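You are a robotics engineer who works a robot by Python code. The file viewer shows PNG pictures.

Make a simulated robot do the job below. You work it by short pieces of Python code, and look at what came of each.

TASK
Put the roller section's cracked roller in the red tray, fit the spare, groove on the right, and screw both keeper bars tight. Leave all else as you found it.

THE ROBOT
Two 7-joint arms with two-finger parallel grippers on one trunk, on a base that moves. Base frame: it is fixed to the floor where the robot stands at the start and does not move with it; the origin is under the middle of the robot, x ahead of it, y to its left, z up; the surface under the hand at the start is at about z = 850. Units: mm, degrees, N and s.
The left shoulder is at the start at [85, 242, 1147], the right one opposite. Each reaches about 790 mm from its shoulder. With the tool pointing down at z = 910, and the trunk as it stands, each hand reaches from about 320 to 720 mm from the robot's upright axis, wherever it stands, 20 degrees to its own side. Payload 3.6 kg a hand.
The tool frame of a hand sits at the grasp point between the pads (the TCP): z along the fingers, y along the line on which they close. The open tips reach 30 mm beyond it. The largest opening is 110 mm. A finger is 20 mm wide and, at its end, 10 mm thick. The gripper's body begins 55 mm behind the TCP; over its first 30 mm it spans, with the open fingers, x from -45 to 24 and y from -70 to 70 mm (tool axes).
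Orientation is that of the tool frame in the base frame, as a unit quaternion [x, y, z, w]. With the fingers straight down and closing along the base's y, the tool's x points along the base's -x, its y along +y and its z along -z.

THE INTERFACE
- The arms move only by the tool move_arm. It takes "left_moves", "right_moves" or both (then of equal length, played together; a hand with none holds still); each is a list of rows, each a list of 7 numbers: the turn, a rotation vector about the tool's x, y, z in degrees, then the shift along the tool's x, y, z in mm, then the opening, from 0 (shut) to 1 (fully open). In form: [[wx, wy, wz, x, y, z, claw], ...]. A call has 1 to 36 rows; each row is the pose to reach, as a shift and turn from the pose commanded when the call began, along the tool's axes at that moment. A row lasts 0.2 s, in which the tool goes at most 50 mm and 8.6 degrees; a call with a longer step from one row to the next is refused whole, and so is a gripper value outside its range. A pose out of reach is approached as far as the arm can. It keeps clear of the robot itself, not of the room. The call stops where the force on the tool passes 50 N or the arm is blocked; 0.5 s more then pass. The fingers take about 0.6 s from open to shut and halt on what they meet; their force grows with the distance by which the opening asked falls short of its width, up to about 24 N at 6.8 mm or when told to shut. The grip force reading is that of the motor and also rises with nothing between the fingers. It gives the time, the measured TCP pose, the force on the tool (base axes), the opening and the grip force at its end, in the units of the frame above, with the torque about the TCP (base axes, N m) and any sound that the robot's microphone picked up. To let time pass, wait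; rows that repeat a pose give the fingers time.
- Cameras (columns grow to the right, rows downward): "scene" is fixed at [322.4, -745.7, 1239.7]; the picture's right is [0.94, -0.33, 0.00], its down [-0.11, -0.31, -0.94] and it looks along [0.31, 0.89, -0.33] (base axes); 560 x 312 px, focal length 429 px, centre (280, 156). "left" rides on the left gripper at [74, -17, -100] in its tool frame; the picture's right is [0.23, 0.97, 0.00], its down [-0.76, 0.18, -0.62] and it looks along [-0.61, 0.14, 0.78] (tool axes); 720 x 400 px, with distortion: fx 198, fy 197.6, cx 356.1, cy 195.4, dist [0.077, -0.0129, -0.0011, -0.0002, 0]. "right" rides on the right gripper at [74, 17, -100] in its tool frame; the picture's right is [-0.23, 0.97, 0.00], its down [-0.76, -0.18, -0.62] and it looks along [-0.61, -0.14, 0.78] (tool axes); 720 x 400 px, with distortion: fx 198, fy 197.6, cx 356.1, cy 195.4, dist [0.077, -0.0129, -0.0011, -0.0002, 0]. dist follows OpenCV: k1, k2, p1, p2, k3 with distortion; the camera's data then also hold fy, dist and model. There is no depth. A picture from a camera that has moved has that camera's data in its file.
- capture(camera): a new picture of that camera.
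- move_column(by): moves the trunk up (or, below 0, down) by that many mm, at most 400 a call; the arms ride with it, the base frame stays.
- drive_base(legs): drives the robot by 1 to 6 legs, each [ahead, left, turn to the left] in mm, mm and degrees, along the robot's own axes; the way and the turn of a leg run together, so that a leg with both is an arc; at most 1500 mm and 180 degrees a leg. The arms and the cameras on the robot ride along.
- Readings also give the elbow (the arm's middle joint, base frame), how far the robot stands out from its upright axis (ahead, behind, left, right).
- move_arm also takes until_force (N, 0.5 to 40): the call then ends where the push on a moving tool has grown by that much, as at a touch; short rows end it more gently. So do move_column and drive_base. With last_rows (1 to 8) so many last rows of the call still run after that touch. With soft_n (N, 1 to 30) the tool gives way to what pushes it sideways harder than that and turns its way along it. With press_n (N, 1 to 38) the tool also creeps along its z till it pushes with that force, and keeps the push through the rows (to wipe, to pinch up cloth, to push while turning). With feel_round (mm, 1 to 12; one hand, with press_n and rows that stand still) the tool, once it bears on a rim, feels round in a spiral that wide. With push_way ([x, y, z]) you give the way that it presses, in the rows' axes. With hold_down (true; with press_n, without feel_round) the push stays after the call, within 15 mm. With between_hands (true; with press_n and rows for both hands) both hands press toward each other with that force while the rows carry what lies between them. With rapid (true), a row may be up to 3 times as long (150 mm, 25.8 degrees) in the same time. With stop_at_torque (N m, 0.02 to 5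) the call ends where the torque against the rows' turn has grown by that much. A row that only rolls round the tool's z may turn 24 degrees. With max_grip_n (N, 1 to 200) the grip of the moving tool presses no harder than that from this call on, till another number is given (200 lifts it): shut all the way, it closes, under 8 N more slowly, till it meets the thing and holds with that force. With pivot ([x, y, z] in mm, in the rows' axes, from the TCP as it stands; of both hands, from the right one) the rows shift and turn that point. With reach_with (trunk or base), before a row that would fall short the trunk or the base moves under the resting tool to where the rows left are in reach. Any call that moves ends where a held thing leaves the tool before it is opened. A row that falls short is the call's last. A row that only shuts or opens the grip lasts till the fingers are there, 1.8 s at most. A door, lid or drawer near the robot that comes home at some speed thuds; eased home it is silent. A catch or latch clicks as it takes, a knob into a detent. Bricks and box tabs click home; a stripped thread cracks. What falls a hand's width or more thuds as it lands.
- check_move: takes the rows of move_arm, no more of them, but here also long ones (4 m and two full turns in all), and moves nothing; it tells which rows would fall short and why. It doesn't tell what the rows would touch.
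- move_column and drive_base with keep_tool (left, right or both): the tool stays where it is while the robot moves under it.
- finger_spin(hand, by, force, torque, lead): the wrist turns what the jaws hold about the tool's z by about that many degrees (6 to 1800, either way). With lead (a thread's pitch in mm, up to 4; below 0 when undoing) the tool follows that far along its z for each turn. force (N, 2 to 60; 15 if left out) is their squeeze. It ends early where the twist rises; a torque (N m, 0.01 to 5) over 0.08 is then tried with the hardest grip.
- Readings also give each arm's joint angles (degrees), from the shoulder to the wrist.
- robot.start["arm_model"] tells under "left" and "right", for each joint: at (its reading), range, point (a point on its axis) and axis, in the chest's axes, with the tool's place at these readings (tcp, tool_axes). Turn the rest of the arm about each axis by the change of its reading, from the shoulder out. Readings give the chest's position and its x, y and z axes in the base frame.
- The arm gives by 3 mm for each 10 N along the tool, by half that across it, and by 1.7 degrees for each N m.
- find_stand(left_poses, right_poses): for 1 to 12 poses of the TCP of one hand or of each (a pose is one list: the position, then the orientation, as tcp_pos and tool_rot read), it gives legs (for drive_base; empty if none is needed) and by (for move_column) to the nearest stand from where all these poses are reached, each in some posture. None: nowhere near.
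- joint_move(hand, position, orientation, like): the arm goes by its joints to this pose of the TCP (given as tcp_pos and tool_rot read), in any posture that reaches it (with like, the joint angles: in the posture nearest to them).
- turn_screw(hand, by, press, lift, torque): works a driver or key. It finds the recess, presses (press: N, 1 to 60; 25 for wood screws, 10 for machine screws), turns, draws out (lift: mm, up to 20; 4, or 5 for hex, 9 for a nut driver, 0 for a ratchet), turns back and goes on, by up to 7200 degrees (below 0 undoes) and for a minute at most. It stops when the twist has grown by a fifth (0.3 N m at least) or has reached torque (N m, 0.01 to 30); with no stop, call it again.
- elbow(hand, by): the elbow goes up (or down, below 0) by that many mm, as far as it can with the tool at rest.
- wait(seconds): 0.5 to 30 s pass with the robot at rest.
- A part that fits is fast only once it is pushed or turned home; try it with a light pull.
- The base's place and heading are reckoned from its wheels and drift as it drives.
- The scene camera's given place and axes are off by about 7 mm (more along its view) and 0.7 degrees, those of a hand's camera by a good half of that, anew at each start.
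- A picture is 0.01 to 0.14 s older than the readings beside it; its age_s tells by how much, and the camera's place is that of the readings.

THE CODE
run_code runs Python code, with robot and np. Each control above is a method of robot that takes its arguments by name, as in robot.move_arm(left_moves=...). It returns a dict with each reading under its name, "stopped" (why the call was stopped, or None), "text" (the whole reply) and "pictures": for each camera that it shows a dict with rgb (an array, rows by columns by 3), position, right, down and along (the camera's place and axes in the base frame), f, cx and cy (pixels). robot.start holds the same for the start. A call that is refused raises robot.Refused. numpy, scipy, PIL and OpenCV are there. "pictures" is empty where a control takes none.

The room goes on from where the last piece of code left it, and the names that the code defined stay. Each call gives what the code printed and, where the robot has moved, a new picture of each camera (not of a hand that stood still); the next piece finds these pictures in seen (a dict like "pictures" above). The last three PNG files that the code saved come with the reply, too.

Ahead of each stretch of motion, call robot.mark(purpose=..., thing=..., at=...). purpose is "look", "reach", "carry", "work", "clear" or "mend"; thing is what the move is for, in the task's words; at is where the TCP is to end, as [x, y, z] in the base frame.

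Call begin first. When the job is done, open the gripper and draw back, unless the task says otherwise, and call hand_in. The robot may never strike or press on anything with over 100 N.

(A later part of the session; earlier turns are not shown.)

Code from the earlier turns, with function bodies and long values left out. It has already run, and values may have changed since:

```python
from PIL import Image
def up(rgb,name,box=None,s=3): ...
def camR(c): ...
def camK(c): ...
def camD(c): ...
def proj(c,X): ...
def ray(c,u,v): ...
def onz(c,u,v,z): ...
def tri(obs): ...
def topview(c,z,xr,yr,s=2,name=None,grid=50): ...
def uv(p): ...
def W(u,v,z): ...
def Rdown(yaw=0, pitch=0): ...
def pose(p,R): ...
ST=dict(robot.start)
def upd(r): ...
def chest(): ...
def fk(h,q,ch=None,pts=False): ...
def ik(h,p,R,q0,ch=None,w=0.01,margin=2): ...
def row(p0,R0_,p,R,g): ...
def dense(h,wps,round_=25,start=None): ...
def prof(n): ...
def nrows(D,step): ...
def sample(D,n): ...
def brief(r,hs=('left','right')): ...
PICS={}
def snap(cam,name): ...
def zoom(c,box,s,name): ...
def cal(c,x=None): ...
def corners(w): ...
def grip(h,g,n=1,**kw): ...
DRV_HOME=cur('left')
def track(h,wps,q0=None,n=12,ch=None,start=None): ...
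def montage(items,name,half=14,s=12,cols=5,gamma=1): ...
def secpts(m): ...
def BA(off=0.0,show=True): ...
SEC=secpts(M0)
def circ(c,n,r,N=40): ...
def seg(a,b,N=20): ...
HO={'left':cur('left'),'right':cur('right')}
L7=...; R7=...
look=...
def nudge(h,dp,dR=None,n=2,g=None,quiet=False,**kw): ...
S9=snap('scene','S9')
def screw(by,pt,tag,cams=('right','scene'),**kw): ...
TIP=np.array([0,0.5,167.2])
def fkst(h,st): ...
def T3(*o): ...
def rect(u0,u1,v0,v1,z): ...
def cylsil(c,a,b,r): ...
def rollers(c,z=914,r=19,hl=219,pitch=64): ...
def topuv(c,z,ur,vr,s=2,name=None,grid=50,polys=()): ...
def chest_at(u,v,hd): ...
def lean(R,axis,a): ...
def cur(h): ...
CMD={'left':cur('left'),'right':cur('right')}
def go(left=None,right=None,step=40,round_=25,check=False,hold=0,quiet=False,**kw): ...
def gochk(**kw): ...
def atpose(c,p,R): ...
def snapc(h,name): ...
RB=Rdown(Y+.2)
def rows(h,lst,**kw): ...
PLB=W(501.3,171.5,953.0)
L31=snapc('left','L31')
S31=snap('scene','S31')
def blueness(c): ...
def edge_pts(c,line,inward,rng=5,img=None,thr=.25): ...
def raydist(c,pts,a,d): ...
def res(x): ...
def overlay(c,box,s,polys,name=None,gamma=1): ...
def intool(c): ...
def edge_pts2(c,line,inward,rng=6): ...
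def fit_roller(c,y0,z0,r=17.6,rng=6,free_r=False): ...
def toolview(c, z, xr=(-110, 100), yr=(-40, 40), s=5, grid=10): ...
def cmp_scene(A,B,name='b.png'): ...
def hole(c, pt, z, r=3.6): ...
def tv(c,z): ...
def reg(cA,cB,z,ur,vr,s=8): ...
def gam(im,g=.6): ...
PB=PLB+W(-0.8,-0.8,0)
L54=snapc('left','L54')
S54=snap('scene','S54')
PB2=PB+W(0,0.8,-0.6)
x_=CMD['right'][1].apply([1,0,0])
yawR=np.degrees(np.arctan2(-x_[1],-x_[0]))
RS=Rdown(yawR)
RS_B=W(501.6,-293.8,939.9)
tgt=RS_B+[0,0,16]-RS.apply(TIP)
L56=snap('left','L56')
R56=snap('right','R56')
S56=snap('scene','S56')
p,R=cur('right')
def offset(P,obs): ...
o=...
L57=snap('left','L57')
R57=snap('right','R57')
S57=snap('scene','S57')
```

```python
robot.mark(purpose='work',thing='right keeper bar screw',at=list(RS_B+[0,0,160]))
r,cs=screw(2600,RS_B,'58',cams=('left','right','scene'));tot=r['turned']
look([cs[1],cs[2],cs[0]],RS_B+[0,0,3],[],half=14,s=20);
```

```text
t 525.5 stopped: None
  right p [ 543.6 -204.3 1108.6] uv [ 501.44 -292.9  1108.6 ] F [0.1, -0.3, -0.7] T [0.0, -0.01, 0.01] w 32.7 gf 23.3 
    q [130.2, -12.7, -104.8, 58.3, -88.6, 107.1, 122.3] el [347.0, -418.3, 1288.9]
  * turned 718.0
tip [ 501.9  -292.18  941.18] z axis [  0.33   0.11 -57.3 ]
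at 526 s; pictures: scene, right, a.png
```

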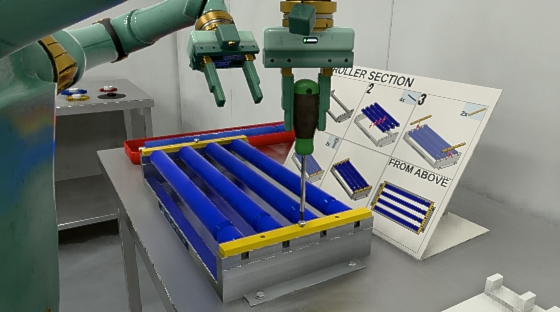

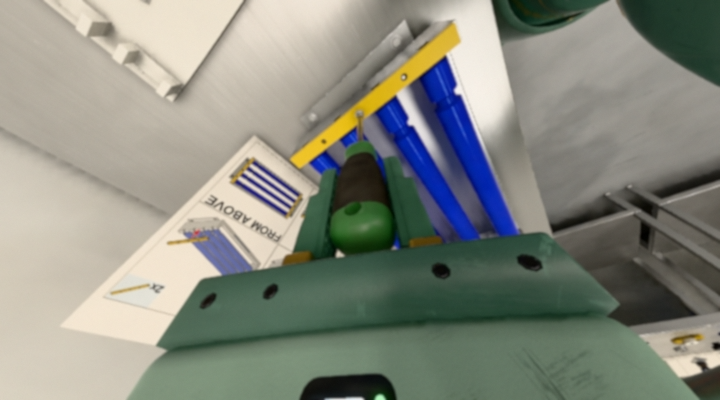

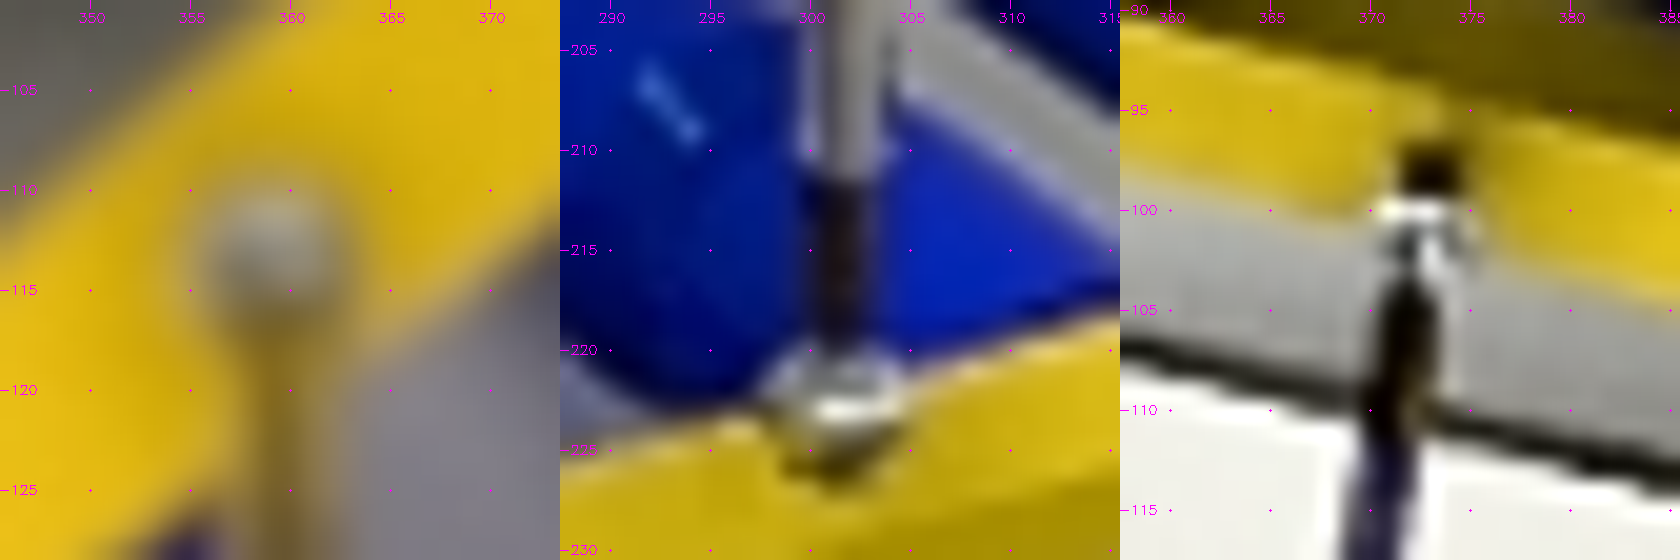

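```python
for k in (59,60):
    r,cs=screw(2000,RS_B,str(k),cams=('left','right','scene'));tot+=r['turned']
    if r['stopped']: break
print(tot);print(r['text'][-500:])
look([S9,cs[2],cs[0]],RS_B+[0,0,0],[],half=14,s=20);
```

```text
t 576.3 stopped: None
  right p [ 544.3 -205.9 1105.7] uv [ 501.87 -294.6  1105.7 ] F [-1.4, -0.6, -1.0] T [0.0, -0.01, -0.01] w 32.7 gf 23.2 
    q [130.3, -12.5, -105.5, 58.6, -87.4, 106.1, 102.7] el [347.7, -419.5, 1288.7]
  * turned 913.0
tip [ 502.1  -292.64  938.65] z axis [  0.22   0.42 -57.3 ]
t 593.7 stopped: the twist has grown
  right p [ 543.6 -206.2 1099. ] uv [ 501.12 -294.78 1099.  ] F [-0.2, -0.1, -1.0] T [0.0, -0.01, -0.01] w 32.7 gf 22.5 
    q [129.3, -12.7, -105.1, 58.6, -88.8, 106.5, -46.3] el [348.1, -419.1, 1284.4]
  * turned 212.0
tip [ 501.89 -294.28  932.1 ] z axis [ -0.06  -0.05 -57.3 ]
1843.0
-1.0]
right_torque: [0.0, -0.01, -0.01]
right_grip_width: 32.7
right_grasp_force: 22.5
right_joint angles: [129.3, -12.7, -105.1, 58.6, -88.8, 106.5, -46.3]
right_elbow: [348.1, -419.1, 1284.4]
trunk travel left (down, up): [-263.0, 500.0]
robot x, y, heading: [46.5, -190.3, -14.4]
stands out: [546.0, 303.0, 619.0, 305.0]
chest position: [110.6, -206.7, 1150.0]
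chest axes: [[0.9524, -0.244, -0.1828], [0.2481, 0.9687, -0.0003], [0.1772, -0.0451, 0.9832]]
turned: 212.0
stopped: the twist has grown
at 594 s; pictures: scene, right, a.png
```

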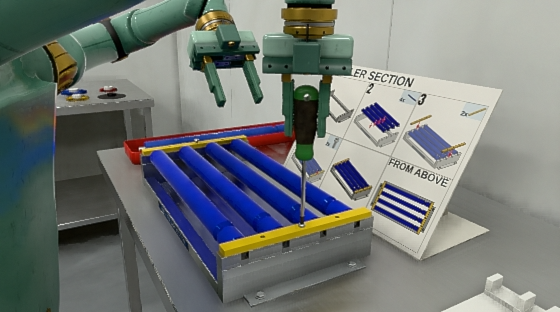

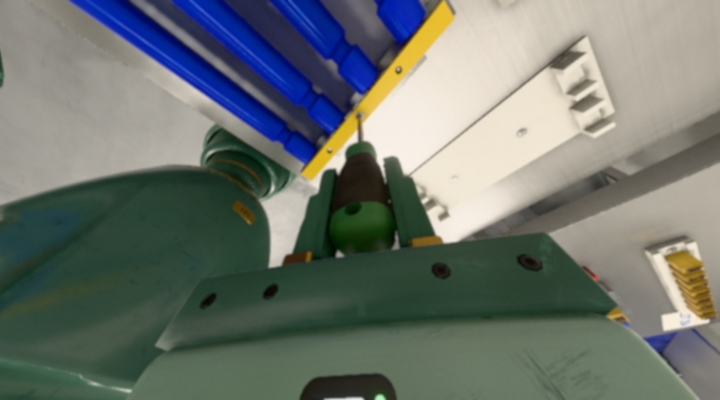

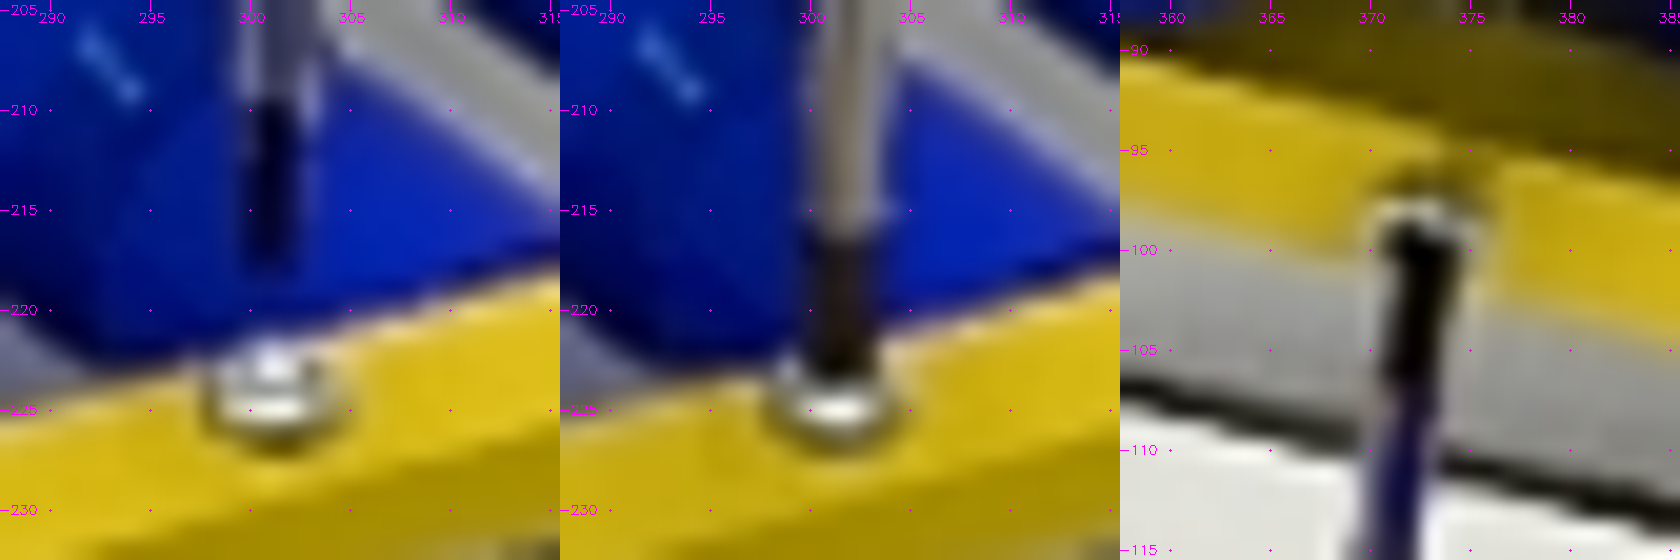

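```python
q0=ST['right_joint angles'][6]
r,cs=screw(60,RS_B,'61',cams=('left','right','scene'),press=15,torque=0.6)
a=look([S9,cs[2],cs[0]],RS_B+[0,0,0],[],half=14,s=20)
Image.fromarray(np.hstack([zoom(c,(320,100,400,260),5,None) for c in (R57,PICS['R60'],cs[1])])).save('b.png')
```

```text
t 602.3 stopped: the twist has grown
  right p [ 543.  -205.8 1099.1] uv [ 500.6  -294.28 1099.1 ] F [0.9, 0.3, 0.8] T [-0.01, 0.0, -0.01] w 32.7 gf 23.3 
    q [129.4, -12.4, -105.0, 59.3, -88.7, 105.9, -23.8] el [347.8, -421.6, 1285.1]
  * turned 4.0
tip [ 501.95 -293.99  932.26] z axis [  0.28   0.04 -57.3 ]
at 602 s; pictures: scene, right, a.png, b.png
```

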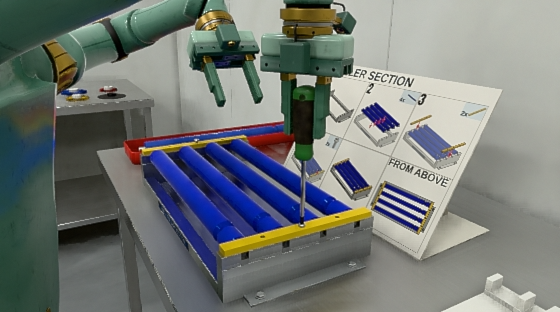

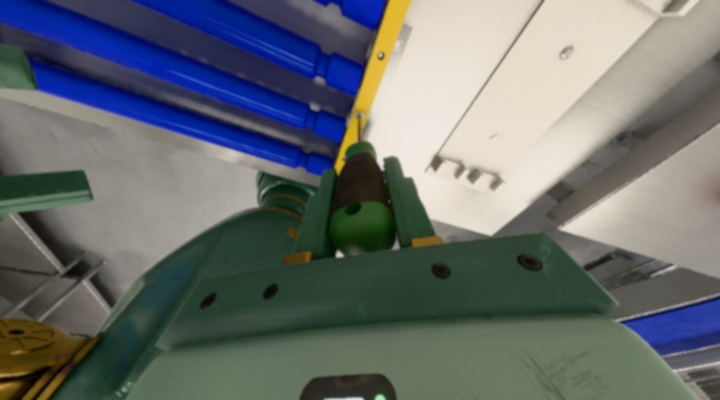

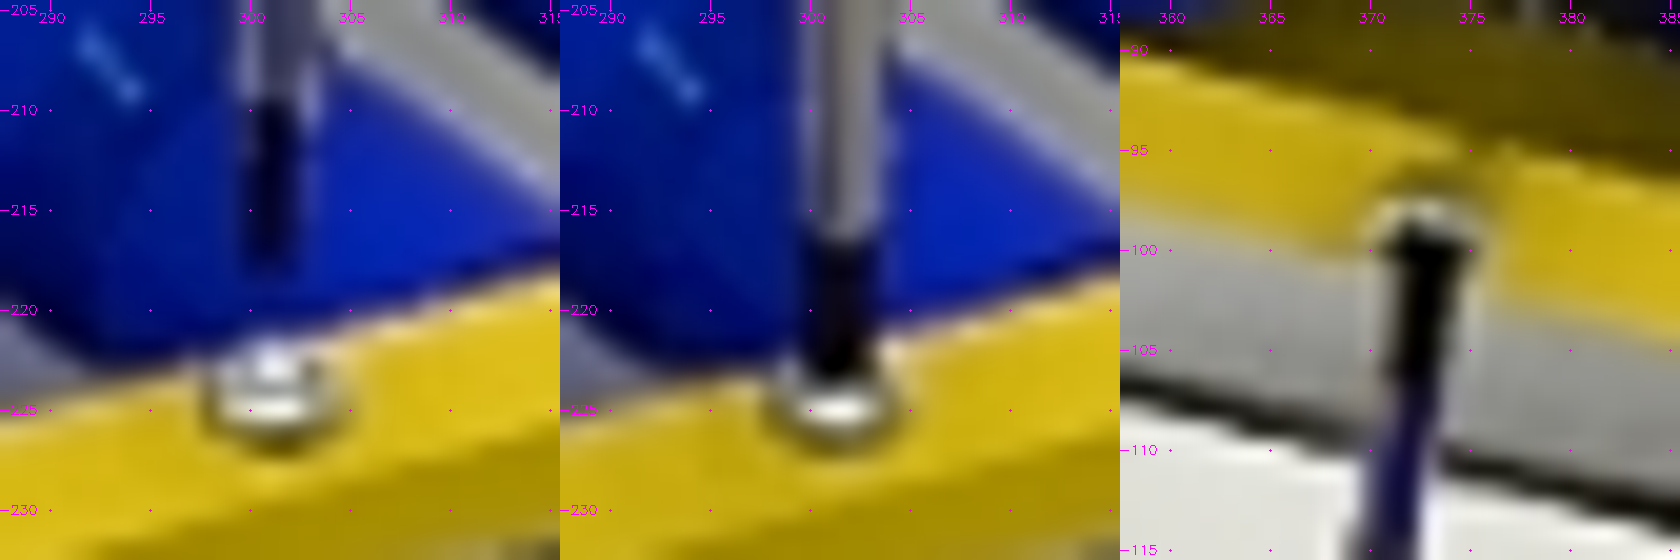

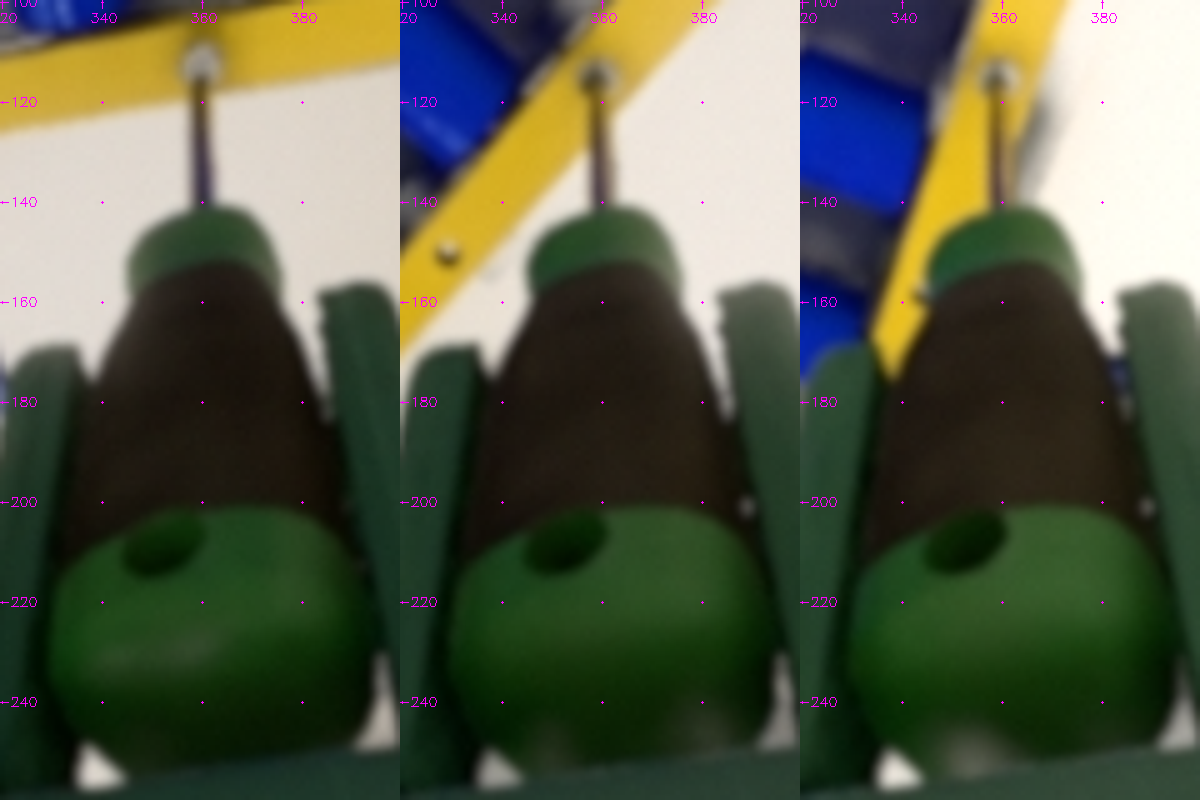

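```python
CMD['right']=cur('right');x_=CMD['right'][1].apply([1,0,0]);yawR=np.degrees(np.arctan2(-x_[1],-x_[0]));print(yawR)
p=CMD['right'][0]
robot.mark(purpose='clear',thing='right keeper bar screw',at=list(p+[0,0,55]))
r=go(right=[(p+[0,0,55],None)],step=24)
LS_C=SEC['ls']+[1,1,5]
robot.mark(purpose='reach',thing='left keeper bar screw',at=list(LS_C+[0,0,172]))
r=upd(robot.drive_base(legs=[[-89,330,14.4]]));brief(r);print(r['robot x, y, heading'])
CMD={'left':cur('left'),'right':cur('right')}
L62=snap('left','L62');R62=snap('right','R62');S62=snap('scene','S62')
p,R=cur('right')
a=look([R62,S62,L62],LS_C,[[LS_C]],None,half=14,s=20);b=look([R62,S62,L62],p+R.apply(TIP),[[p+R.apply(TIP)]],None,half=14,s=20)
Image.fromarray(np.vstack([a,b])).save('a.png')
```

```text
-136.931268816398
t 603.5 stopped: None
  right p [ 543.9 -207.7 1154.5] uv [ 501.17 -296.31 1154.5 ] F [-0.7, -0.6, -1.8] T [0.04, 0.0, -0.01] w 32.7 gf 23.1 
    q [134.9, -14.6, -105.4, 51.2, -87.4, 114.4, -32.8] el [334.5, -409.7, 1305.8]
  * right joints allow a turn about the tool's z of [200.0, -140.0]
    right meas-cmd [ 0.45 -1.83  0.12] rot [ 0.04 -0.    0.02]
t 606.6 stopped: None
  left p [ 381.7  417.1 1110. ] uv [ 446.47  346.88 1110.  ] F [0.4, -0.3, -0.2] T [0.02, 0.0, 0.02] w 53.9 gf 0.0 
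    q [139.6, 88.7, -108.5, 129.7, 144.3, -75.6, -5.3] el [101.3, 704.2, 1162.3]
  right p [ 479.2  262.7 1154.8] uv [ 516.59  178.27 1154.8 ] F [-1.3, -0.4, -0.8] T [0.06, -0.01, -0.02] w 32.7 gf 23.1 
    q [134.9, -14.5, -105.4, 51.4, -87.4, 114.3, -32.7] el [329.0, 15.6, 1308.6]
[-6.8, 144.8, 1.2]
at 607 s; pictures: scene, right, left, a.png
```

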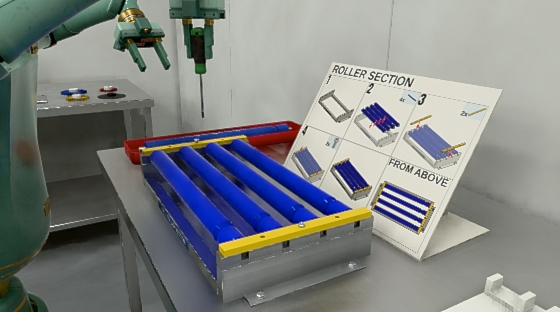

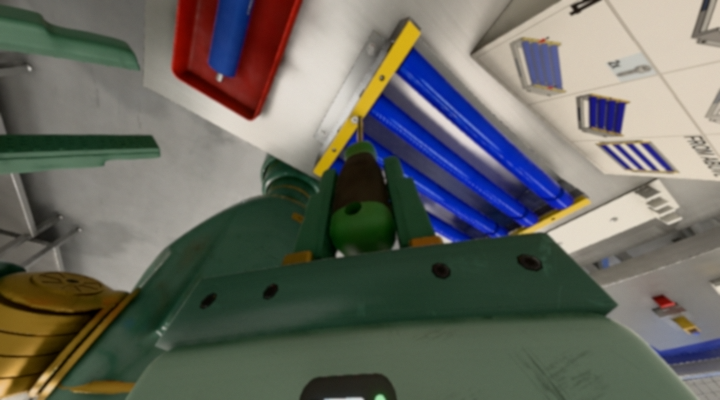

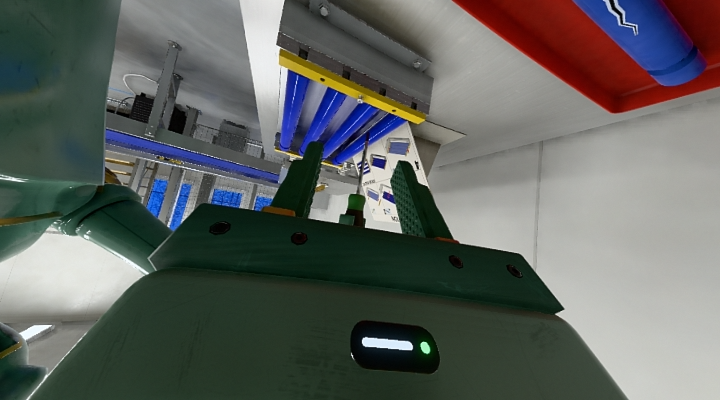

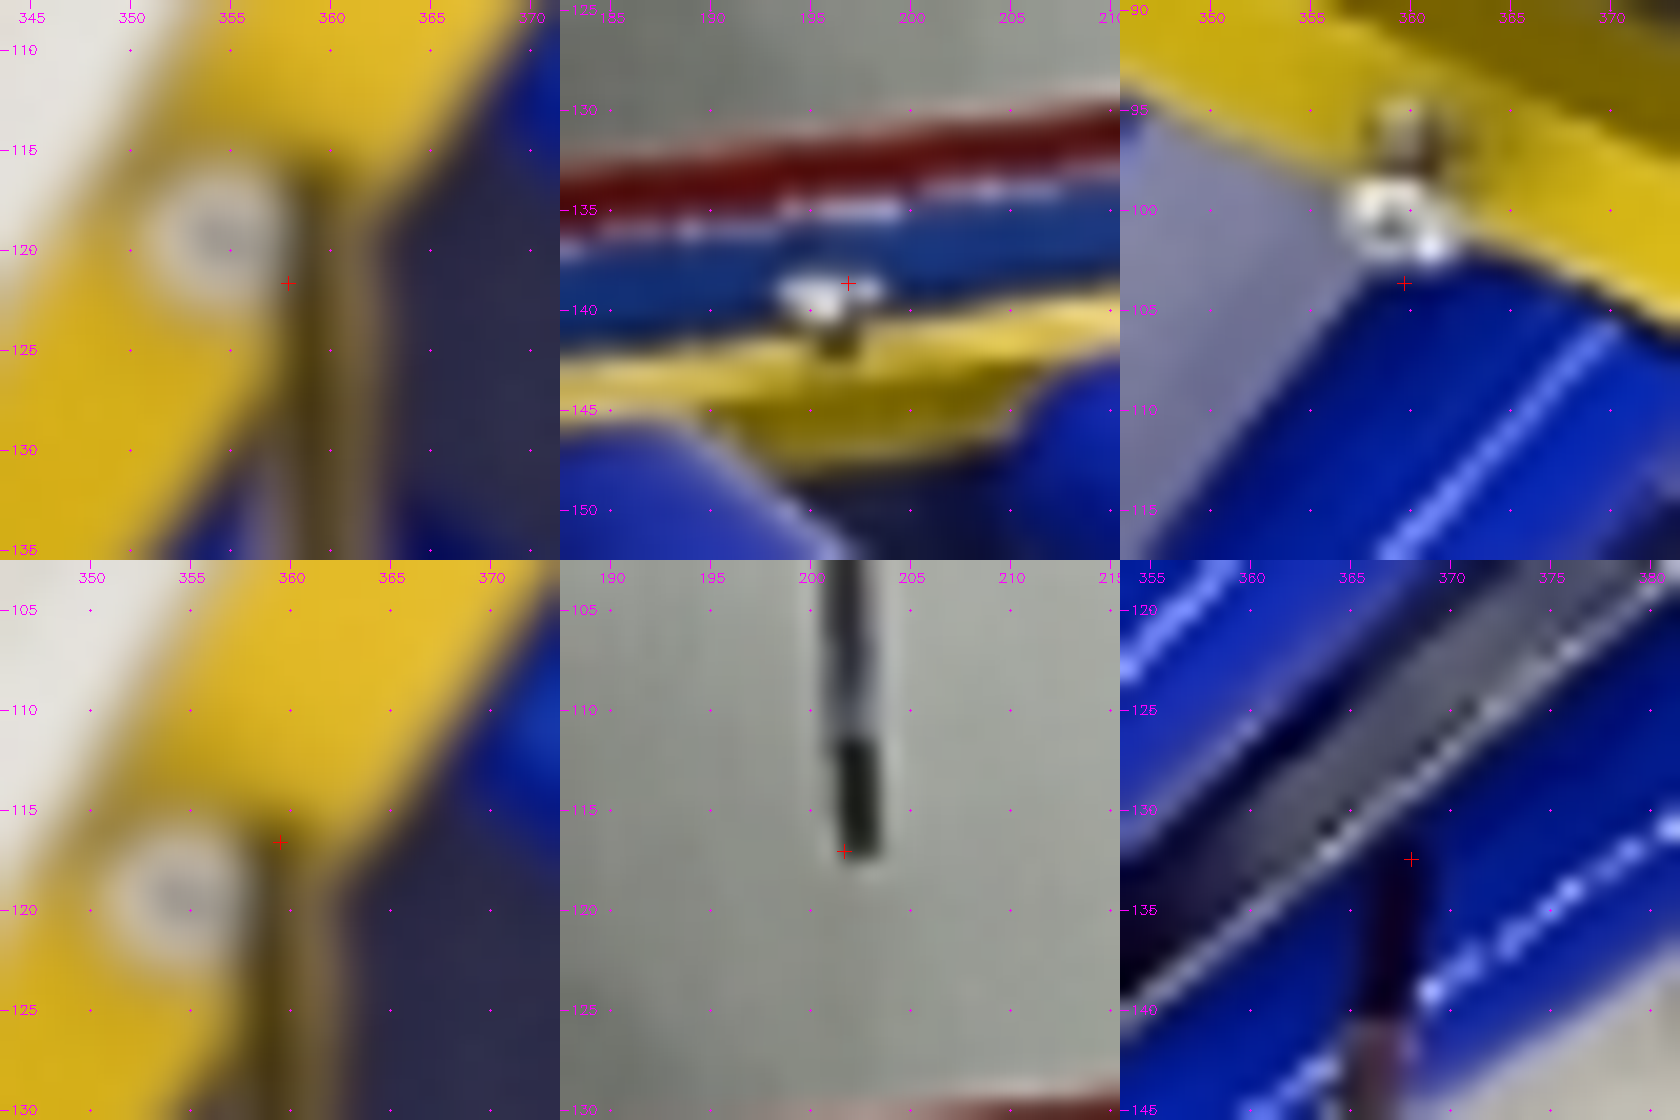

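```python
LS_C=T3((R62,354.4,119.2),(L62,359.3,100.6));LS_C=(onz(cal(R62),354.4,119.2,939.8)+onz(cal(L62),359.3,100.6,939.8))/2;print(uv(LS_C))
tipw=p+R.apply(TIP);print('by model',uv(tipw-LS_C))
o=offset((tipw+LS_C)/2,[(R62,(354.4,119.2),(359.2,115.3)),(S62,(196.1,138.8),(202.5,117.8)),(L62,(359.3,100.6),(367.8,131.3))])
r=go(right=[(CMD['right'][0]-o+[0,0,16],None),(CMD['right'][0]-o+[0,0,6],None)],step=16,round_=3)
L63=snap('left','L63');R63=snap('right','R63');S63=snap('scene','S63')
look([R63,S63,L63],LS_C+[0,0,6],[],half=14,s=20);
```

```text
[497.51 173.34 938.08] [[-0.1, 1.0], [0.9, -0.2]]
[497.44 174.5  939.8 ]
by model [20.15  4.65 47.88]
tip - screw (uvz) [20.03  6.08 47.44] res [ 0.1  -0.31 -0.1  -0.08 -0.36  0.  ]
t 608.1 stopped: None
  right p [ 460.2  252.9 1111.5] uv [ 496.21  171.81 1111.5 ] F [-0.1, -1.0, -0.9] T [0.0, -0.02, -0.02] w 32.7 gf 23.3 
    q [131.7, -8.5, -103.2, 66.8, -88.2, 105.4, -19.9] el [345.2, -13.7, 1298.5]
  * right joints allow a turn about the tool's z of [190.0, -150.0]
    right meas-cmd [-0.42 -0.66 -1.35] rot [-0.06  0.   -0.04]
at 608 s; pictures: scene, right, a.png
```

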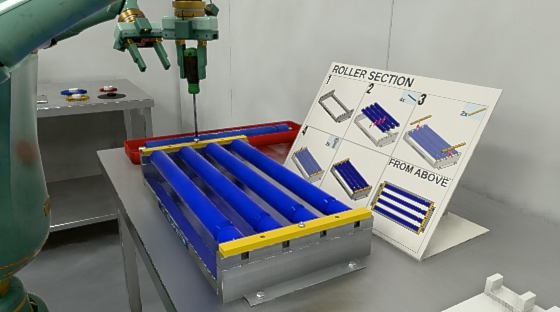

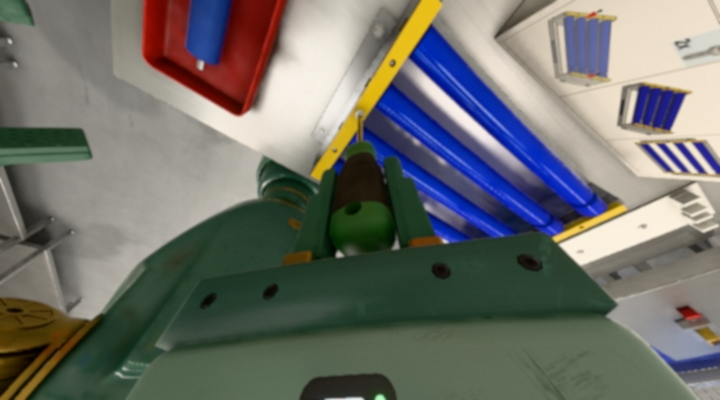

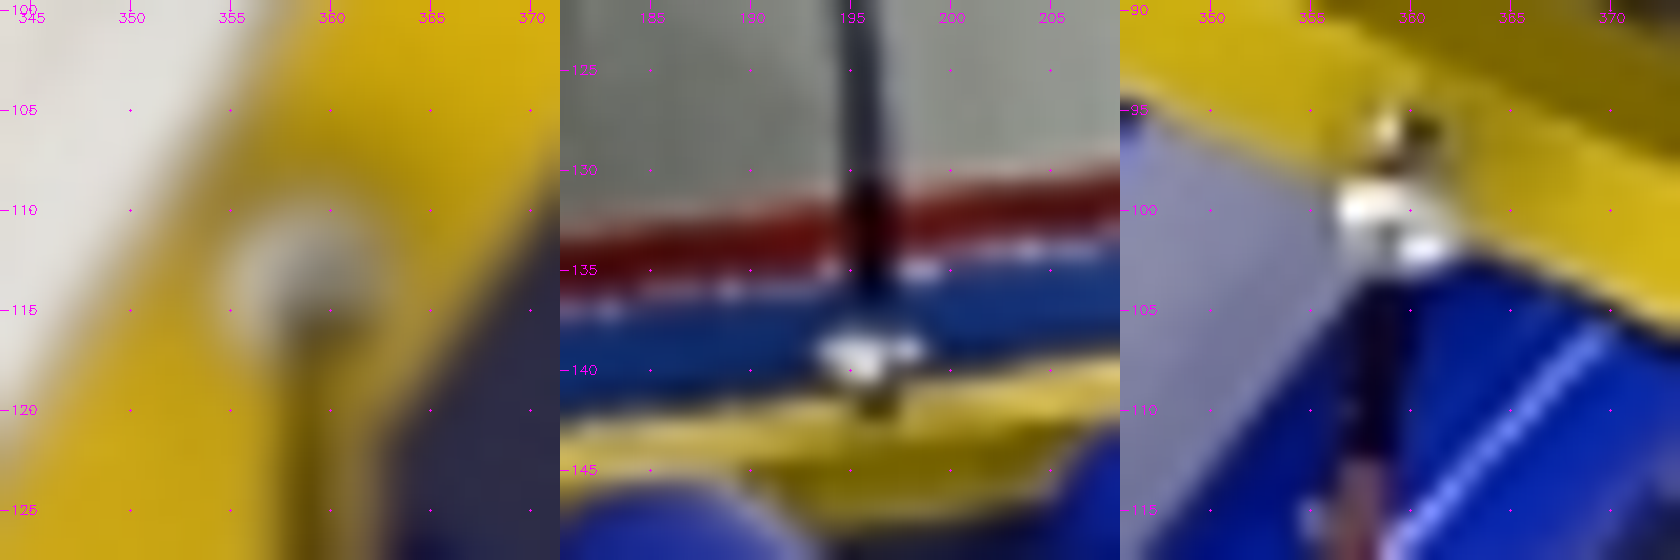

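```python
o=offset(LS_C,[(R63,(358.6,113.7),(359.2,115.3)),(S63,(196.1,138.8),(196.1,136.7)),(L63,(359.3,100.6),(358.9,103.4))])
assert np.linalg.norm(o[:2])<1.5
robot.mark(purpose='work',thing='left keeper bar screw',at=list(LS_C+[0,0,160]))
r,cs=screw(2600,LS_C,'64',cams=('left','right','scene'));tot=r['turned']
look([L63,cs[0],cs[1]],LS_C+[0,0,3],[],half=14,s=20);
```

```text
tip - screw (uvz) [ 0.04 -0.69  4.72] res [-0.1  -0.19  0.01  0.26 -0.22  0.21]
t 668.7 stopped: None
  right p [ 459.8  253.4 1107.8] uv [ 495.9   172.37 1107.8 ] F [0.4, -1.0, 0.3] T [-0.03, -0.01, 0.0] w 32.2 gf 22.6 
    q [131.6, -8.1, -103.5, 67.9, -87.6, 104.0, 119.2] el [346.8, -17.3, 1299.4]
  * turned 871.0
tip [495.81 173.74 941.14] z axis [  0.32   0.5  -57.3 ]
at 669 s; pictures: scene, right, a.png
```

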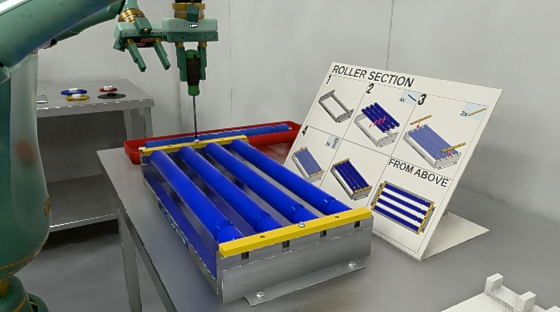

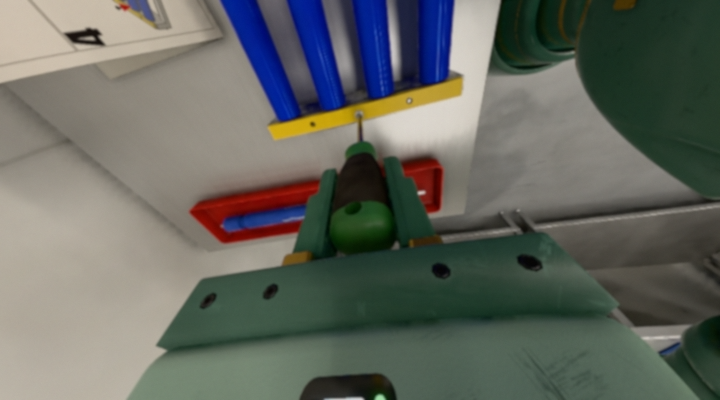

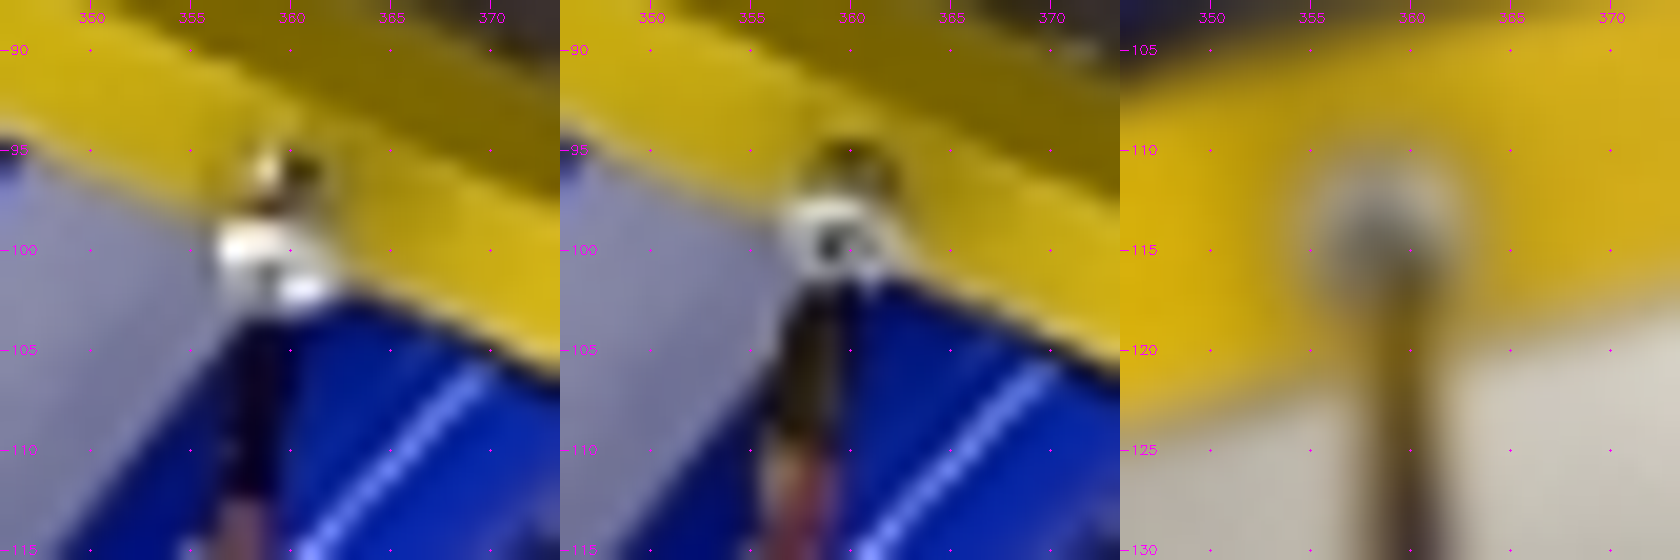

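```python
for k in (65,66):
    r,cs=screw(2000,LS_C,str(k),cams=('left','right','scene'));tot+=r['turned']
    if r['stopped']: break
print(tot)
look([L63,cs[0],cs[1]],LS_C+[0,0,0],[],half=14,s=20);
```

```text
t 716.9 stopped: None
  right p [ 461.2  253.6 1105.9] uv [ 497.31  172.33 1105.9 ] F [0.5, 0.1, -1.0] T [0.0, 0.03, 0.04] w 32.2 gf 22.7 
    q [131.2, -8.7, -103.7, 67.0, -88.1, 104.7, 99.0] el [346.8, -10.4, 1293.7]
  * turned 913.0
tip [496.83 172.35 938.83] z axis [  0.23  -0.04 -57.3 ]
t 724.2 stopped: the twist has grown
  right p [ 459.4  255.2 1099.8] uv [ 495.81  174.21 1099.8 ] F [-0.6, -0.8, 1.5] T [-0.01, 0.04, 0.0] w 32.2 gf 22.4 
    q [130.4, -8.4, -103.3, 68.3, -89.1, 103.7, 25.0] el [351.0, -16.4, 1294.0]
  * turned 98.0
tip [497.4  173.09 932.54] z axis [  0.69  -0.01 -57.3 ]
1882.0
at 724 s; pictures: scene, right, a.png
```

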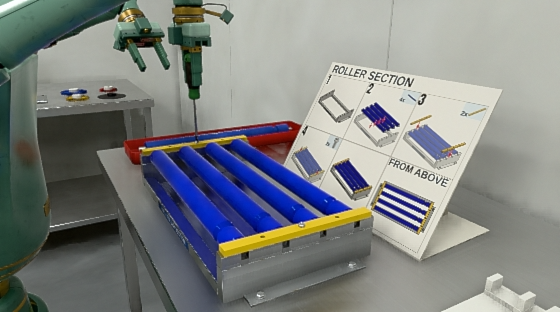

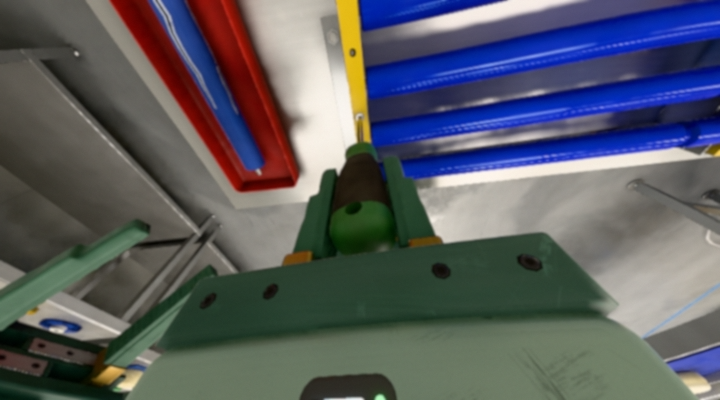

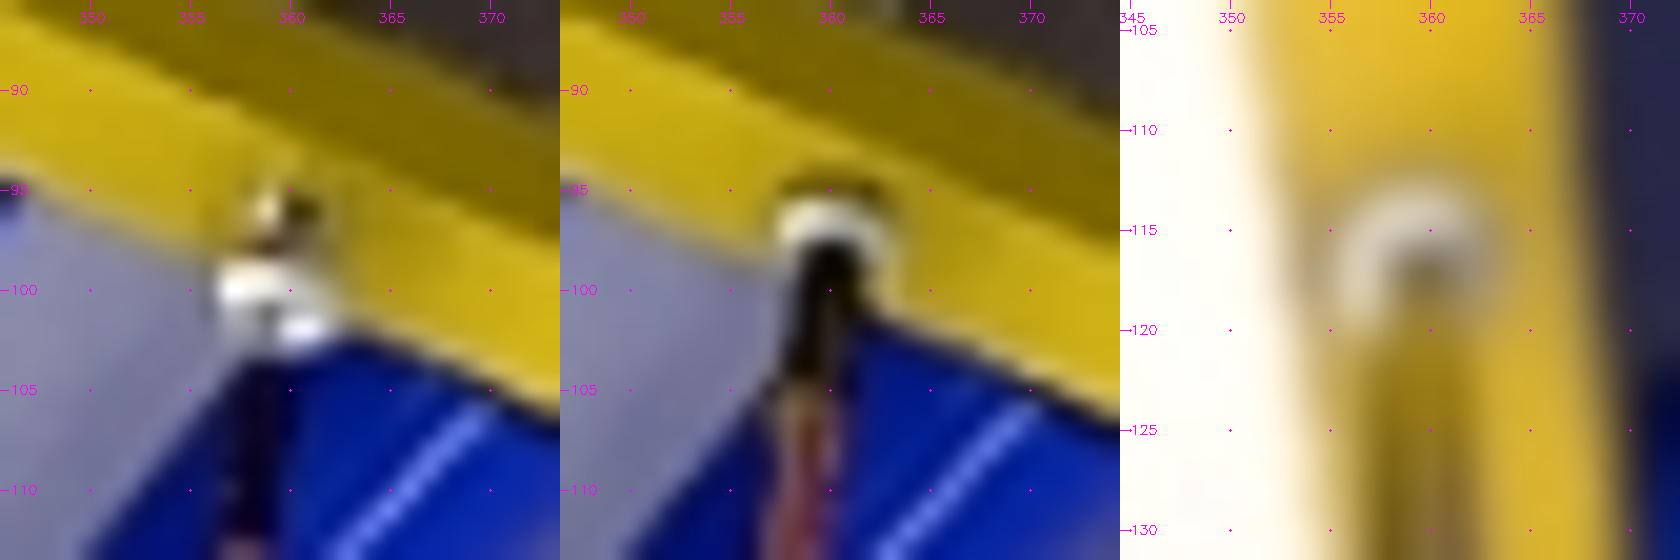

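```python
r,cs=screw(60,LS_C,'67',cams=('left','right','scene'),press=15,torque=0.6)
CMD={'left':cur('left'),'right':cur('right')}
for h in CMD:
    x_=CMD[h][1].apply([1,0,0]);print(h,CMD[h][0],np.degrees(np.arctan2(-x_[1],-x_[0])))
(pl,Rl),(pr,Rr)=HO['left'],HO['right']
relR=Rl.inv()*Rr;relp=Rl.inv().apply(pr-pl);print(relp,relR.as_rotvec(degrees=True))
HL_R=Rdown(-72,62);HL_p=np.array([455,255,1075.])
HR_R=HL_R*relR;HR_p=HL_p+HL_R.apply(relp)
p=CMD['right'][0]
wr=[(p+[0,0,50],None),(HR_p,HR_R)]
wl=[(CMD['left'][0],None),(HL_p-HL_R.apply([0,0,75]),HL_R,.5)]
go(right=wr,left=wl,check=True,round_=8)
Dr=dense('right',wr,8,start=CMD['right']);Dl=dense('left',wl,8,start=CMD['left'])
for (a,A,_),(b,B,_) in zip(sample(Dr,12),sample(Dl,12)): print((a+A.apply(TIP)).round(0),'in left',B.inv().apply(a+A.apply(TIP)-b).round(0),'cam',B.inv().apply(a+A.apply([74,17,-100])-b).round(0))
print(track('right',wr,start=CMD['right']))
go(left=[(HL_p,HL_R),(DRV_HOME[0]+[-60,-20,140],DRV_HOME[1]),(DRV_HOME[0]+W(-1,0,0),DRV_HOME[1])],check=True);
```

```text
t 738.0 stopped: the twist has grown
  right p [ 461.5  254.  1098.6] uv [ 497.68  172.68 1098.6 ] F [-0.5, 0.1, 0.9] T [0.0, 0.02, -0.02] w 32.5 gf 23.3 
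    q [129.7, -8.0, -102.9, 67.5, -88.9, 104.2, -44.8] el [354.4, -16.8, 1290.3]
  * turned 4.0
tip [497.28 174.6  931.9 ] z axis [ -0.42   0.73 -57.29]
left [ 381.75  417.36 1108.9 ] -66.20834027621595
right [ 461.5   253.74 1099.08] -95.71867772752947
[-46.88   0.41  46.64] [ -0.24 117.17   0.89]
12 rows: every row is in reach
[461. 256. 943.] in left [ -7.   7. 243.] cam [-160.   58.   17.]
[461. 256. 969.] in left [-16.   8. 219.] cam [-174.   58.   -4.]
[460. 264. 978.] in left [ -3.  12. 199.] cam [-183.   54.   -8.]
[459. 276. 974.] in left [ 22.  16. 184.] cam [-186.   47.    2.]
[457. 287. 973.] in left [ 43.  18. 166.] cam [-188.   40.   13.]
[455. 297. 973.] in left [ 61.  19. 146.] cam [-189.   34.   27.]
[451. 306. 976.] in left [ 76.  18. 125.] cam [-188.   29.   41.]
[447. 314. 980.] in left [ 88.  16. 103.] cam [-186.   24.   57.]
[443. 320. 986.] in left [96. 12. 80.] cam [-181.   21.   74.]
[439. 324. 993.] in left [100.   8.  61.] cam [-176.   18.   89.]
[436. 326. 997.] in left [102.   4.  50.] cam [-172.   17.   98.]
[435. 326. 999.] in left [102.   3.  45.] cam [-170.   16.  102.]
(array([ 98.42,  26.08, -76.87,  91.19, -73.45,  71.98, -67.64]), np.float64(0.008059361617767949))
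23 rows: left hand would fall short: row 14, 15, 16, 17, 18, 19 (row 14: the arm would meet the other arm; short by 19.0 mm and 7.0 degrees; another posture of the arm reaches the last pose; with reach_with the robot looks for a place from which the rows are in reach)
at 738 s; pictures: scene, right
```

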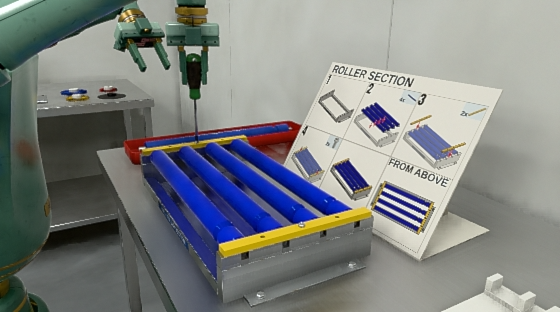

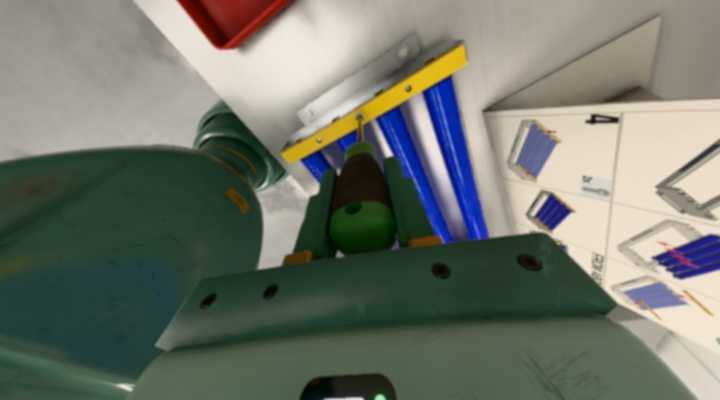

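```python
robot.mark(purpose='carry',thing='screwdriver',at=list(HR_p))
r=go(right=wr,left=wl,round_=8,step=34)
pr,Rr=cur('right');Rl=Rr*relR.inv();pl=pr-Rl.apply(relp)
off=cur('left')[0]-CMD['left'][0];print(pl-HL_p,off)
robot.mark(purpose='reach',thing='screwdriver',at=list(pl))
r=gochk(left=[(pl-off*.7,HL_R,.5)],step=22)
L68=snap('left','L68');R68=snap('right','R68');S68=snap('scene','S68')
Image.fromarray(np.hstack([zoom(c,(300,90,420,250),4,None) for c in (L68,L7,R68,R7)])).save('a.png')
```

```text
t 741.2 stopped: None
  left p [ 434.   317.9 1110.1] uv [ 481.33  240.29 1110.1 ] F [-0.5, -0.2, 0.5] T [-0.03, 0.01, 0.0] w 53.9 gf 0.0 
    q [127.4, 73.1, -109.3, 126.5, 143.8, -40.5, -28.0] el [176.6, 681.9, 1192.6]
  right p [ 476.5  194.9 1095.4] uv [ 502.51  111.89 1095.4 ] F [0.8, -0.1, -1.0] T [-0.03, 0.01, 0.01] w 32.5 gf 23.4 
    q [98.6, 26.0, -77.0, 91.1, -73.6, 72.0, -67.6] el [378.2, -198.6, 1144.6]
  * left joints allow a turn about the tool's z of [150.0, -220.0]
  * right joints allow a turn about the tool's z of [290.0, -100.0]
    left meas-cmd [-1.   -0.15  0.46] rot [-0.14 -0.04  0.19]
    right meas-cmd [ 1.02 -0.11  0.53] rot [-0.23 -0.18 -0.06]
[1.16 0.01 0.25] [-0.96 -0.32  0.46]
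6 rows: every row is in reach
t 742.8 stopped: None
  left p [ 454.6  254.3 1075.8] uv [ 490.92  174.13 1075.8 ] F [0.7, -0.4, -0.6] T [0.01, 0.0, -0.01] w 53.9 gf 0.2 
    q [123.5, 59.9, -113.5, 124.9, 131.1, -24.7, -24.7] el [239.9, 650.9, 1207.6]
  * left joints allow a turn about the tool's z of [170.0, -230.0]
    left meas-cmd [-1.99 -0.02  0.9 ] rot [-0.16 -0.06  0.1 ]
at 743 s; pictures: scene, right, left, a.png
```

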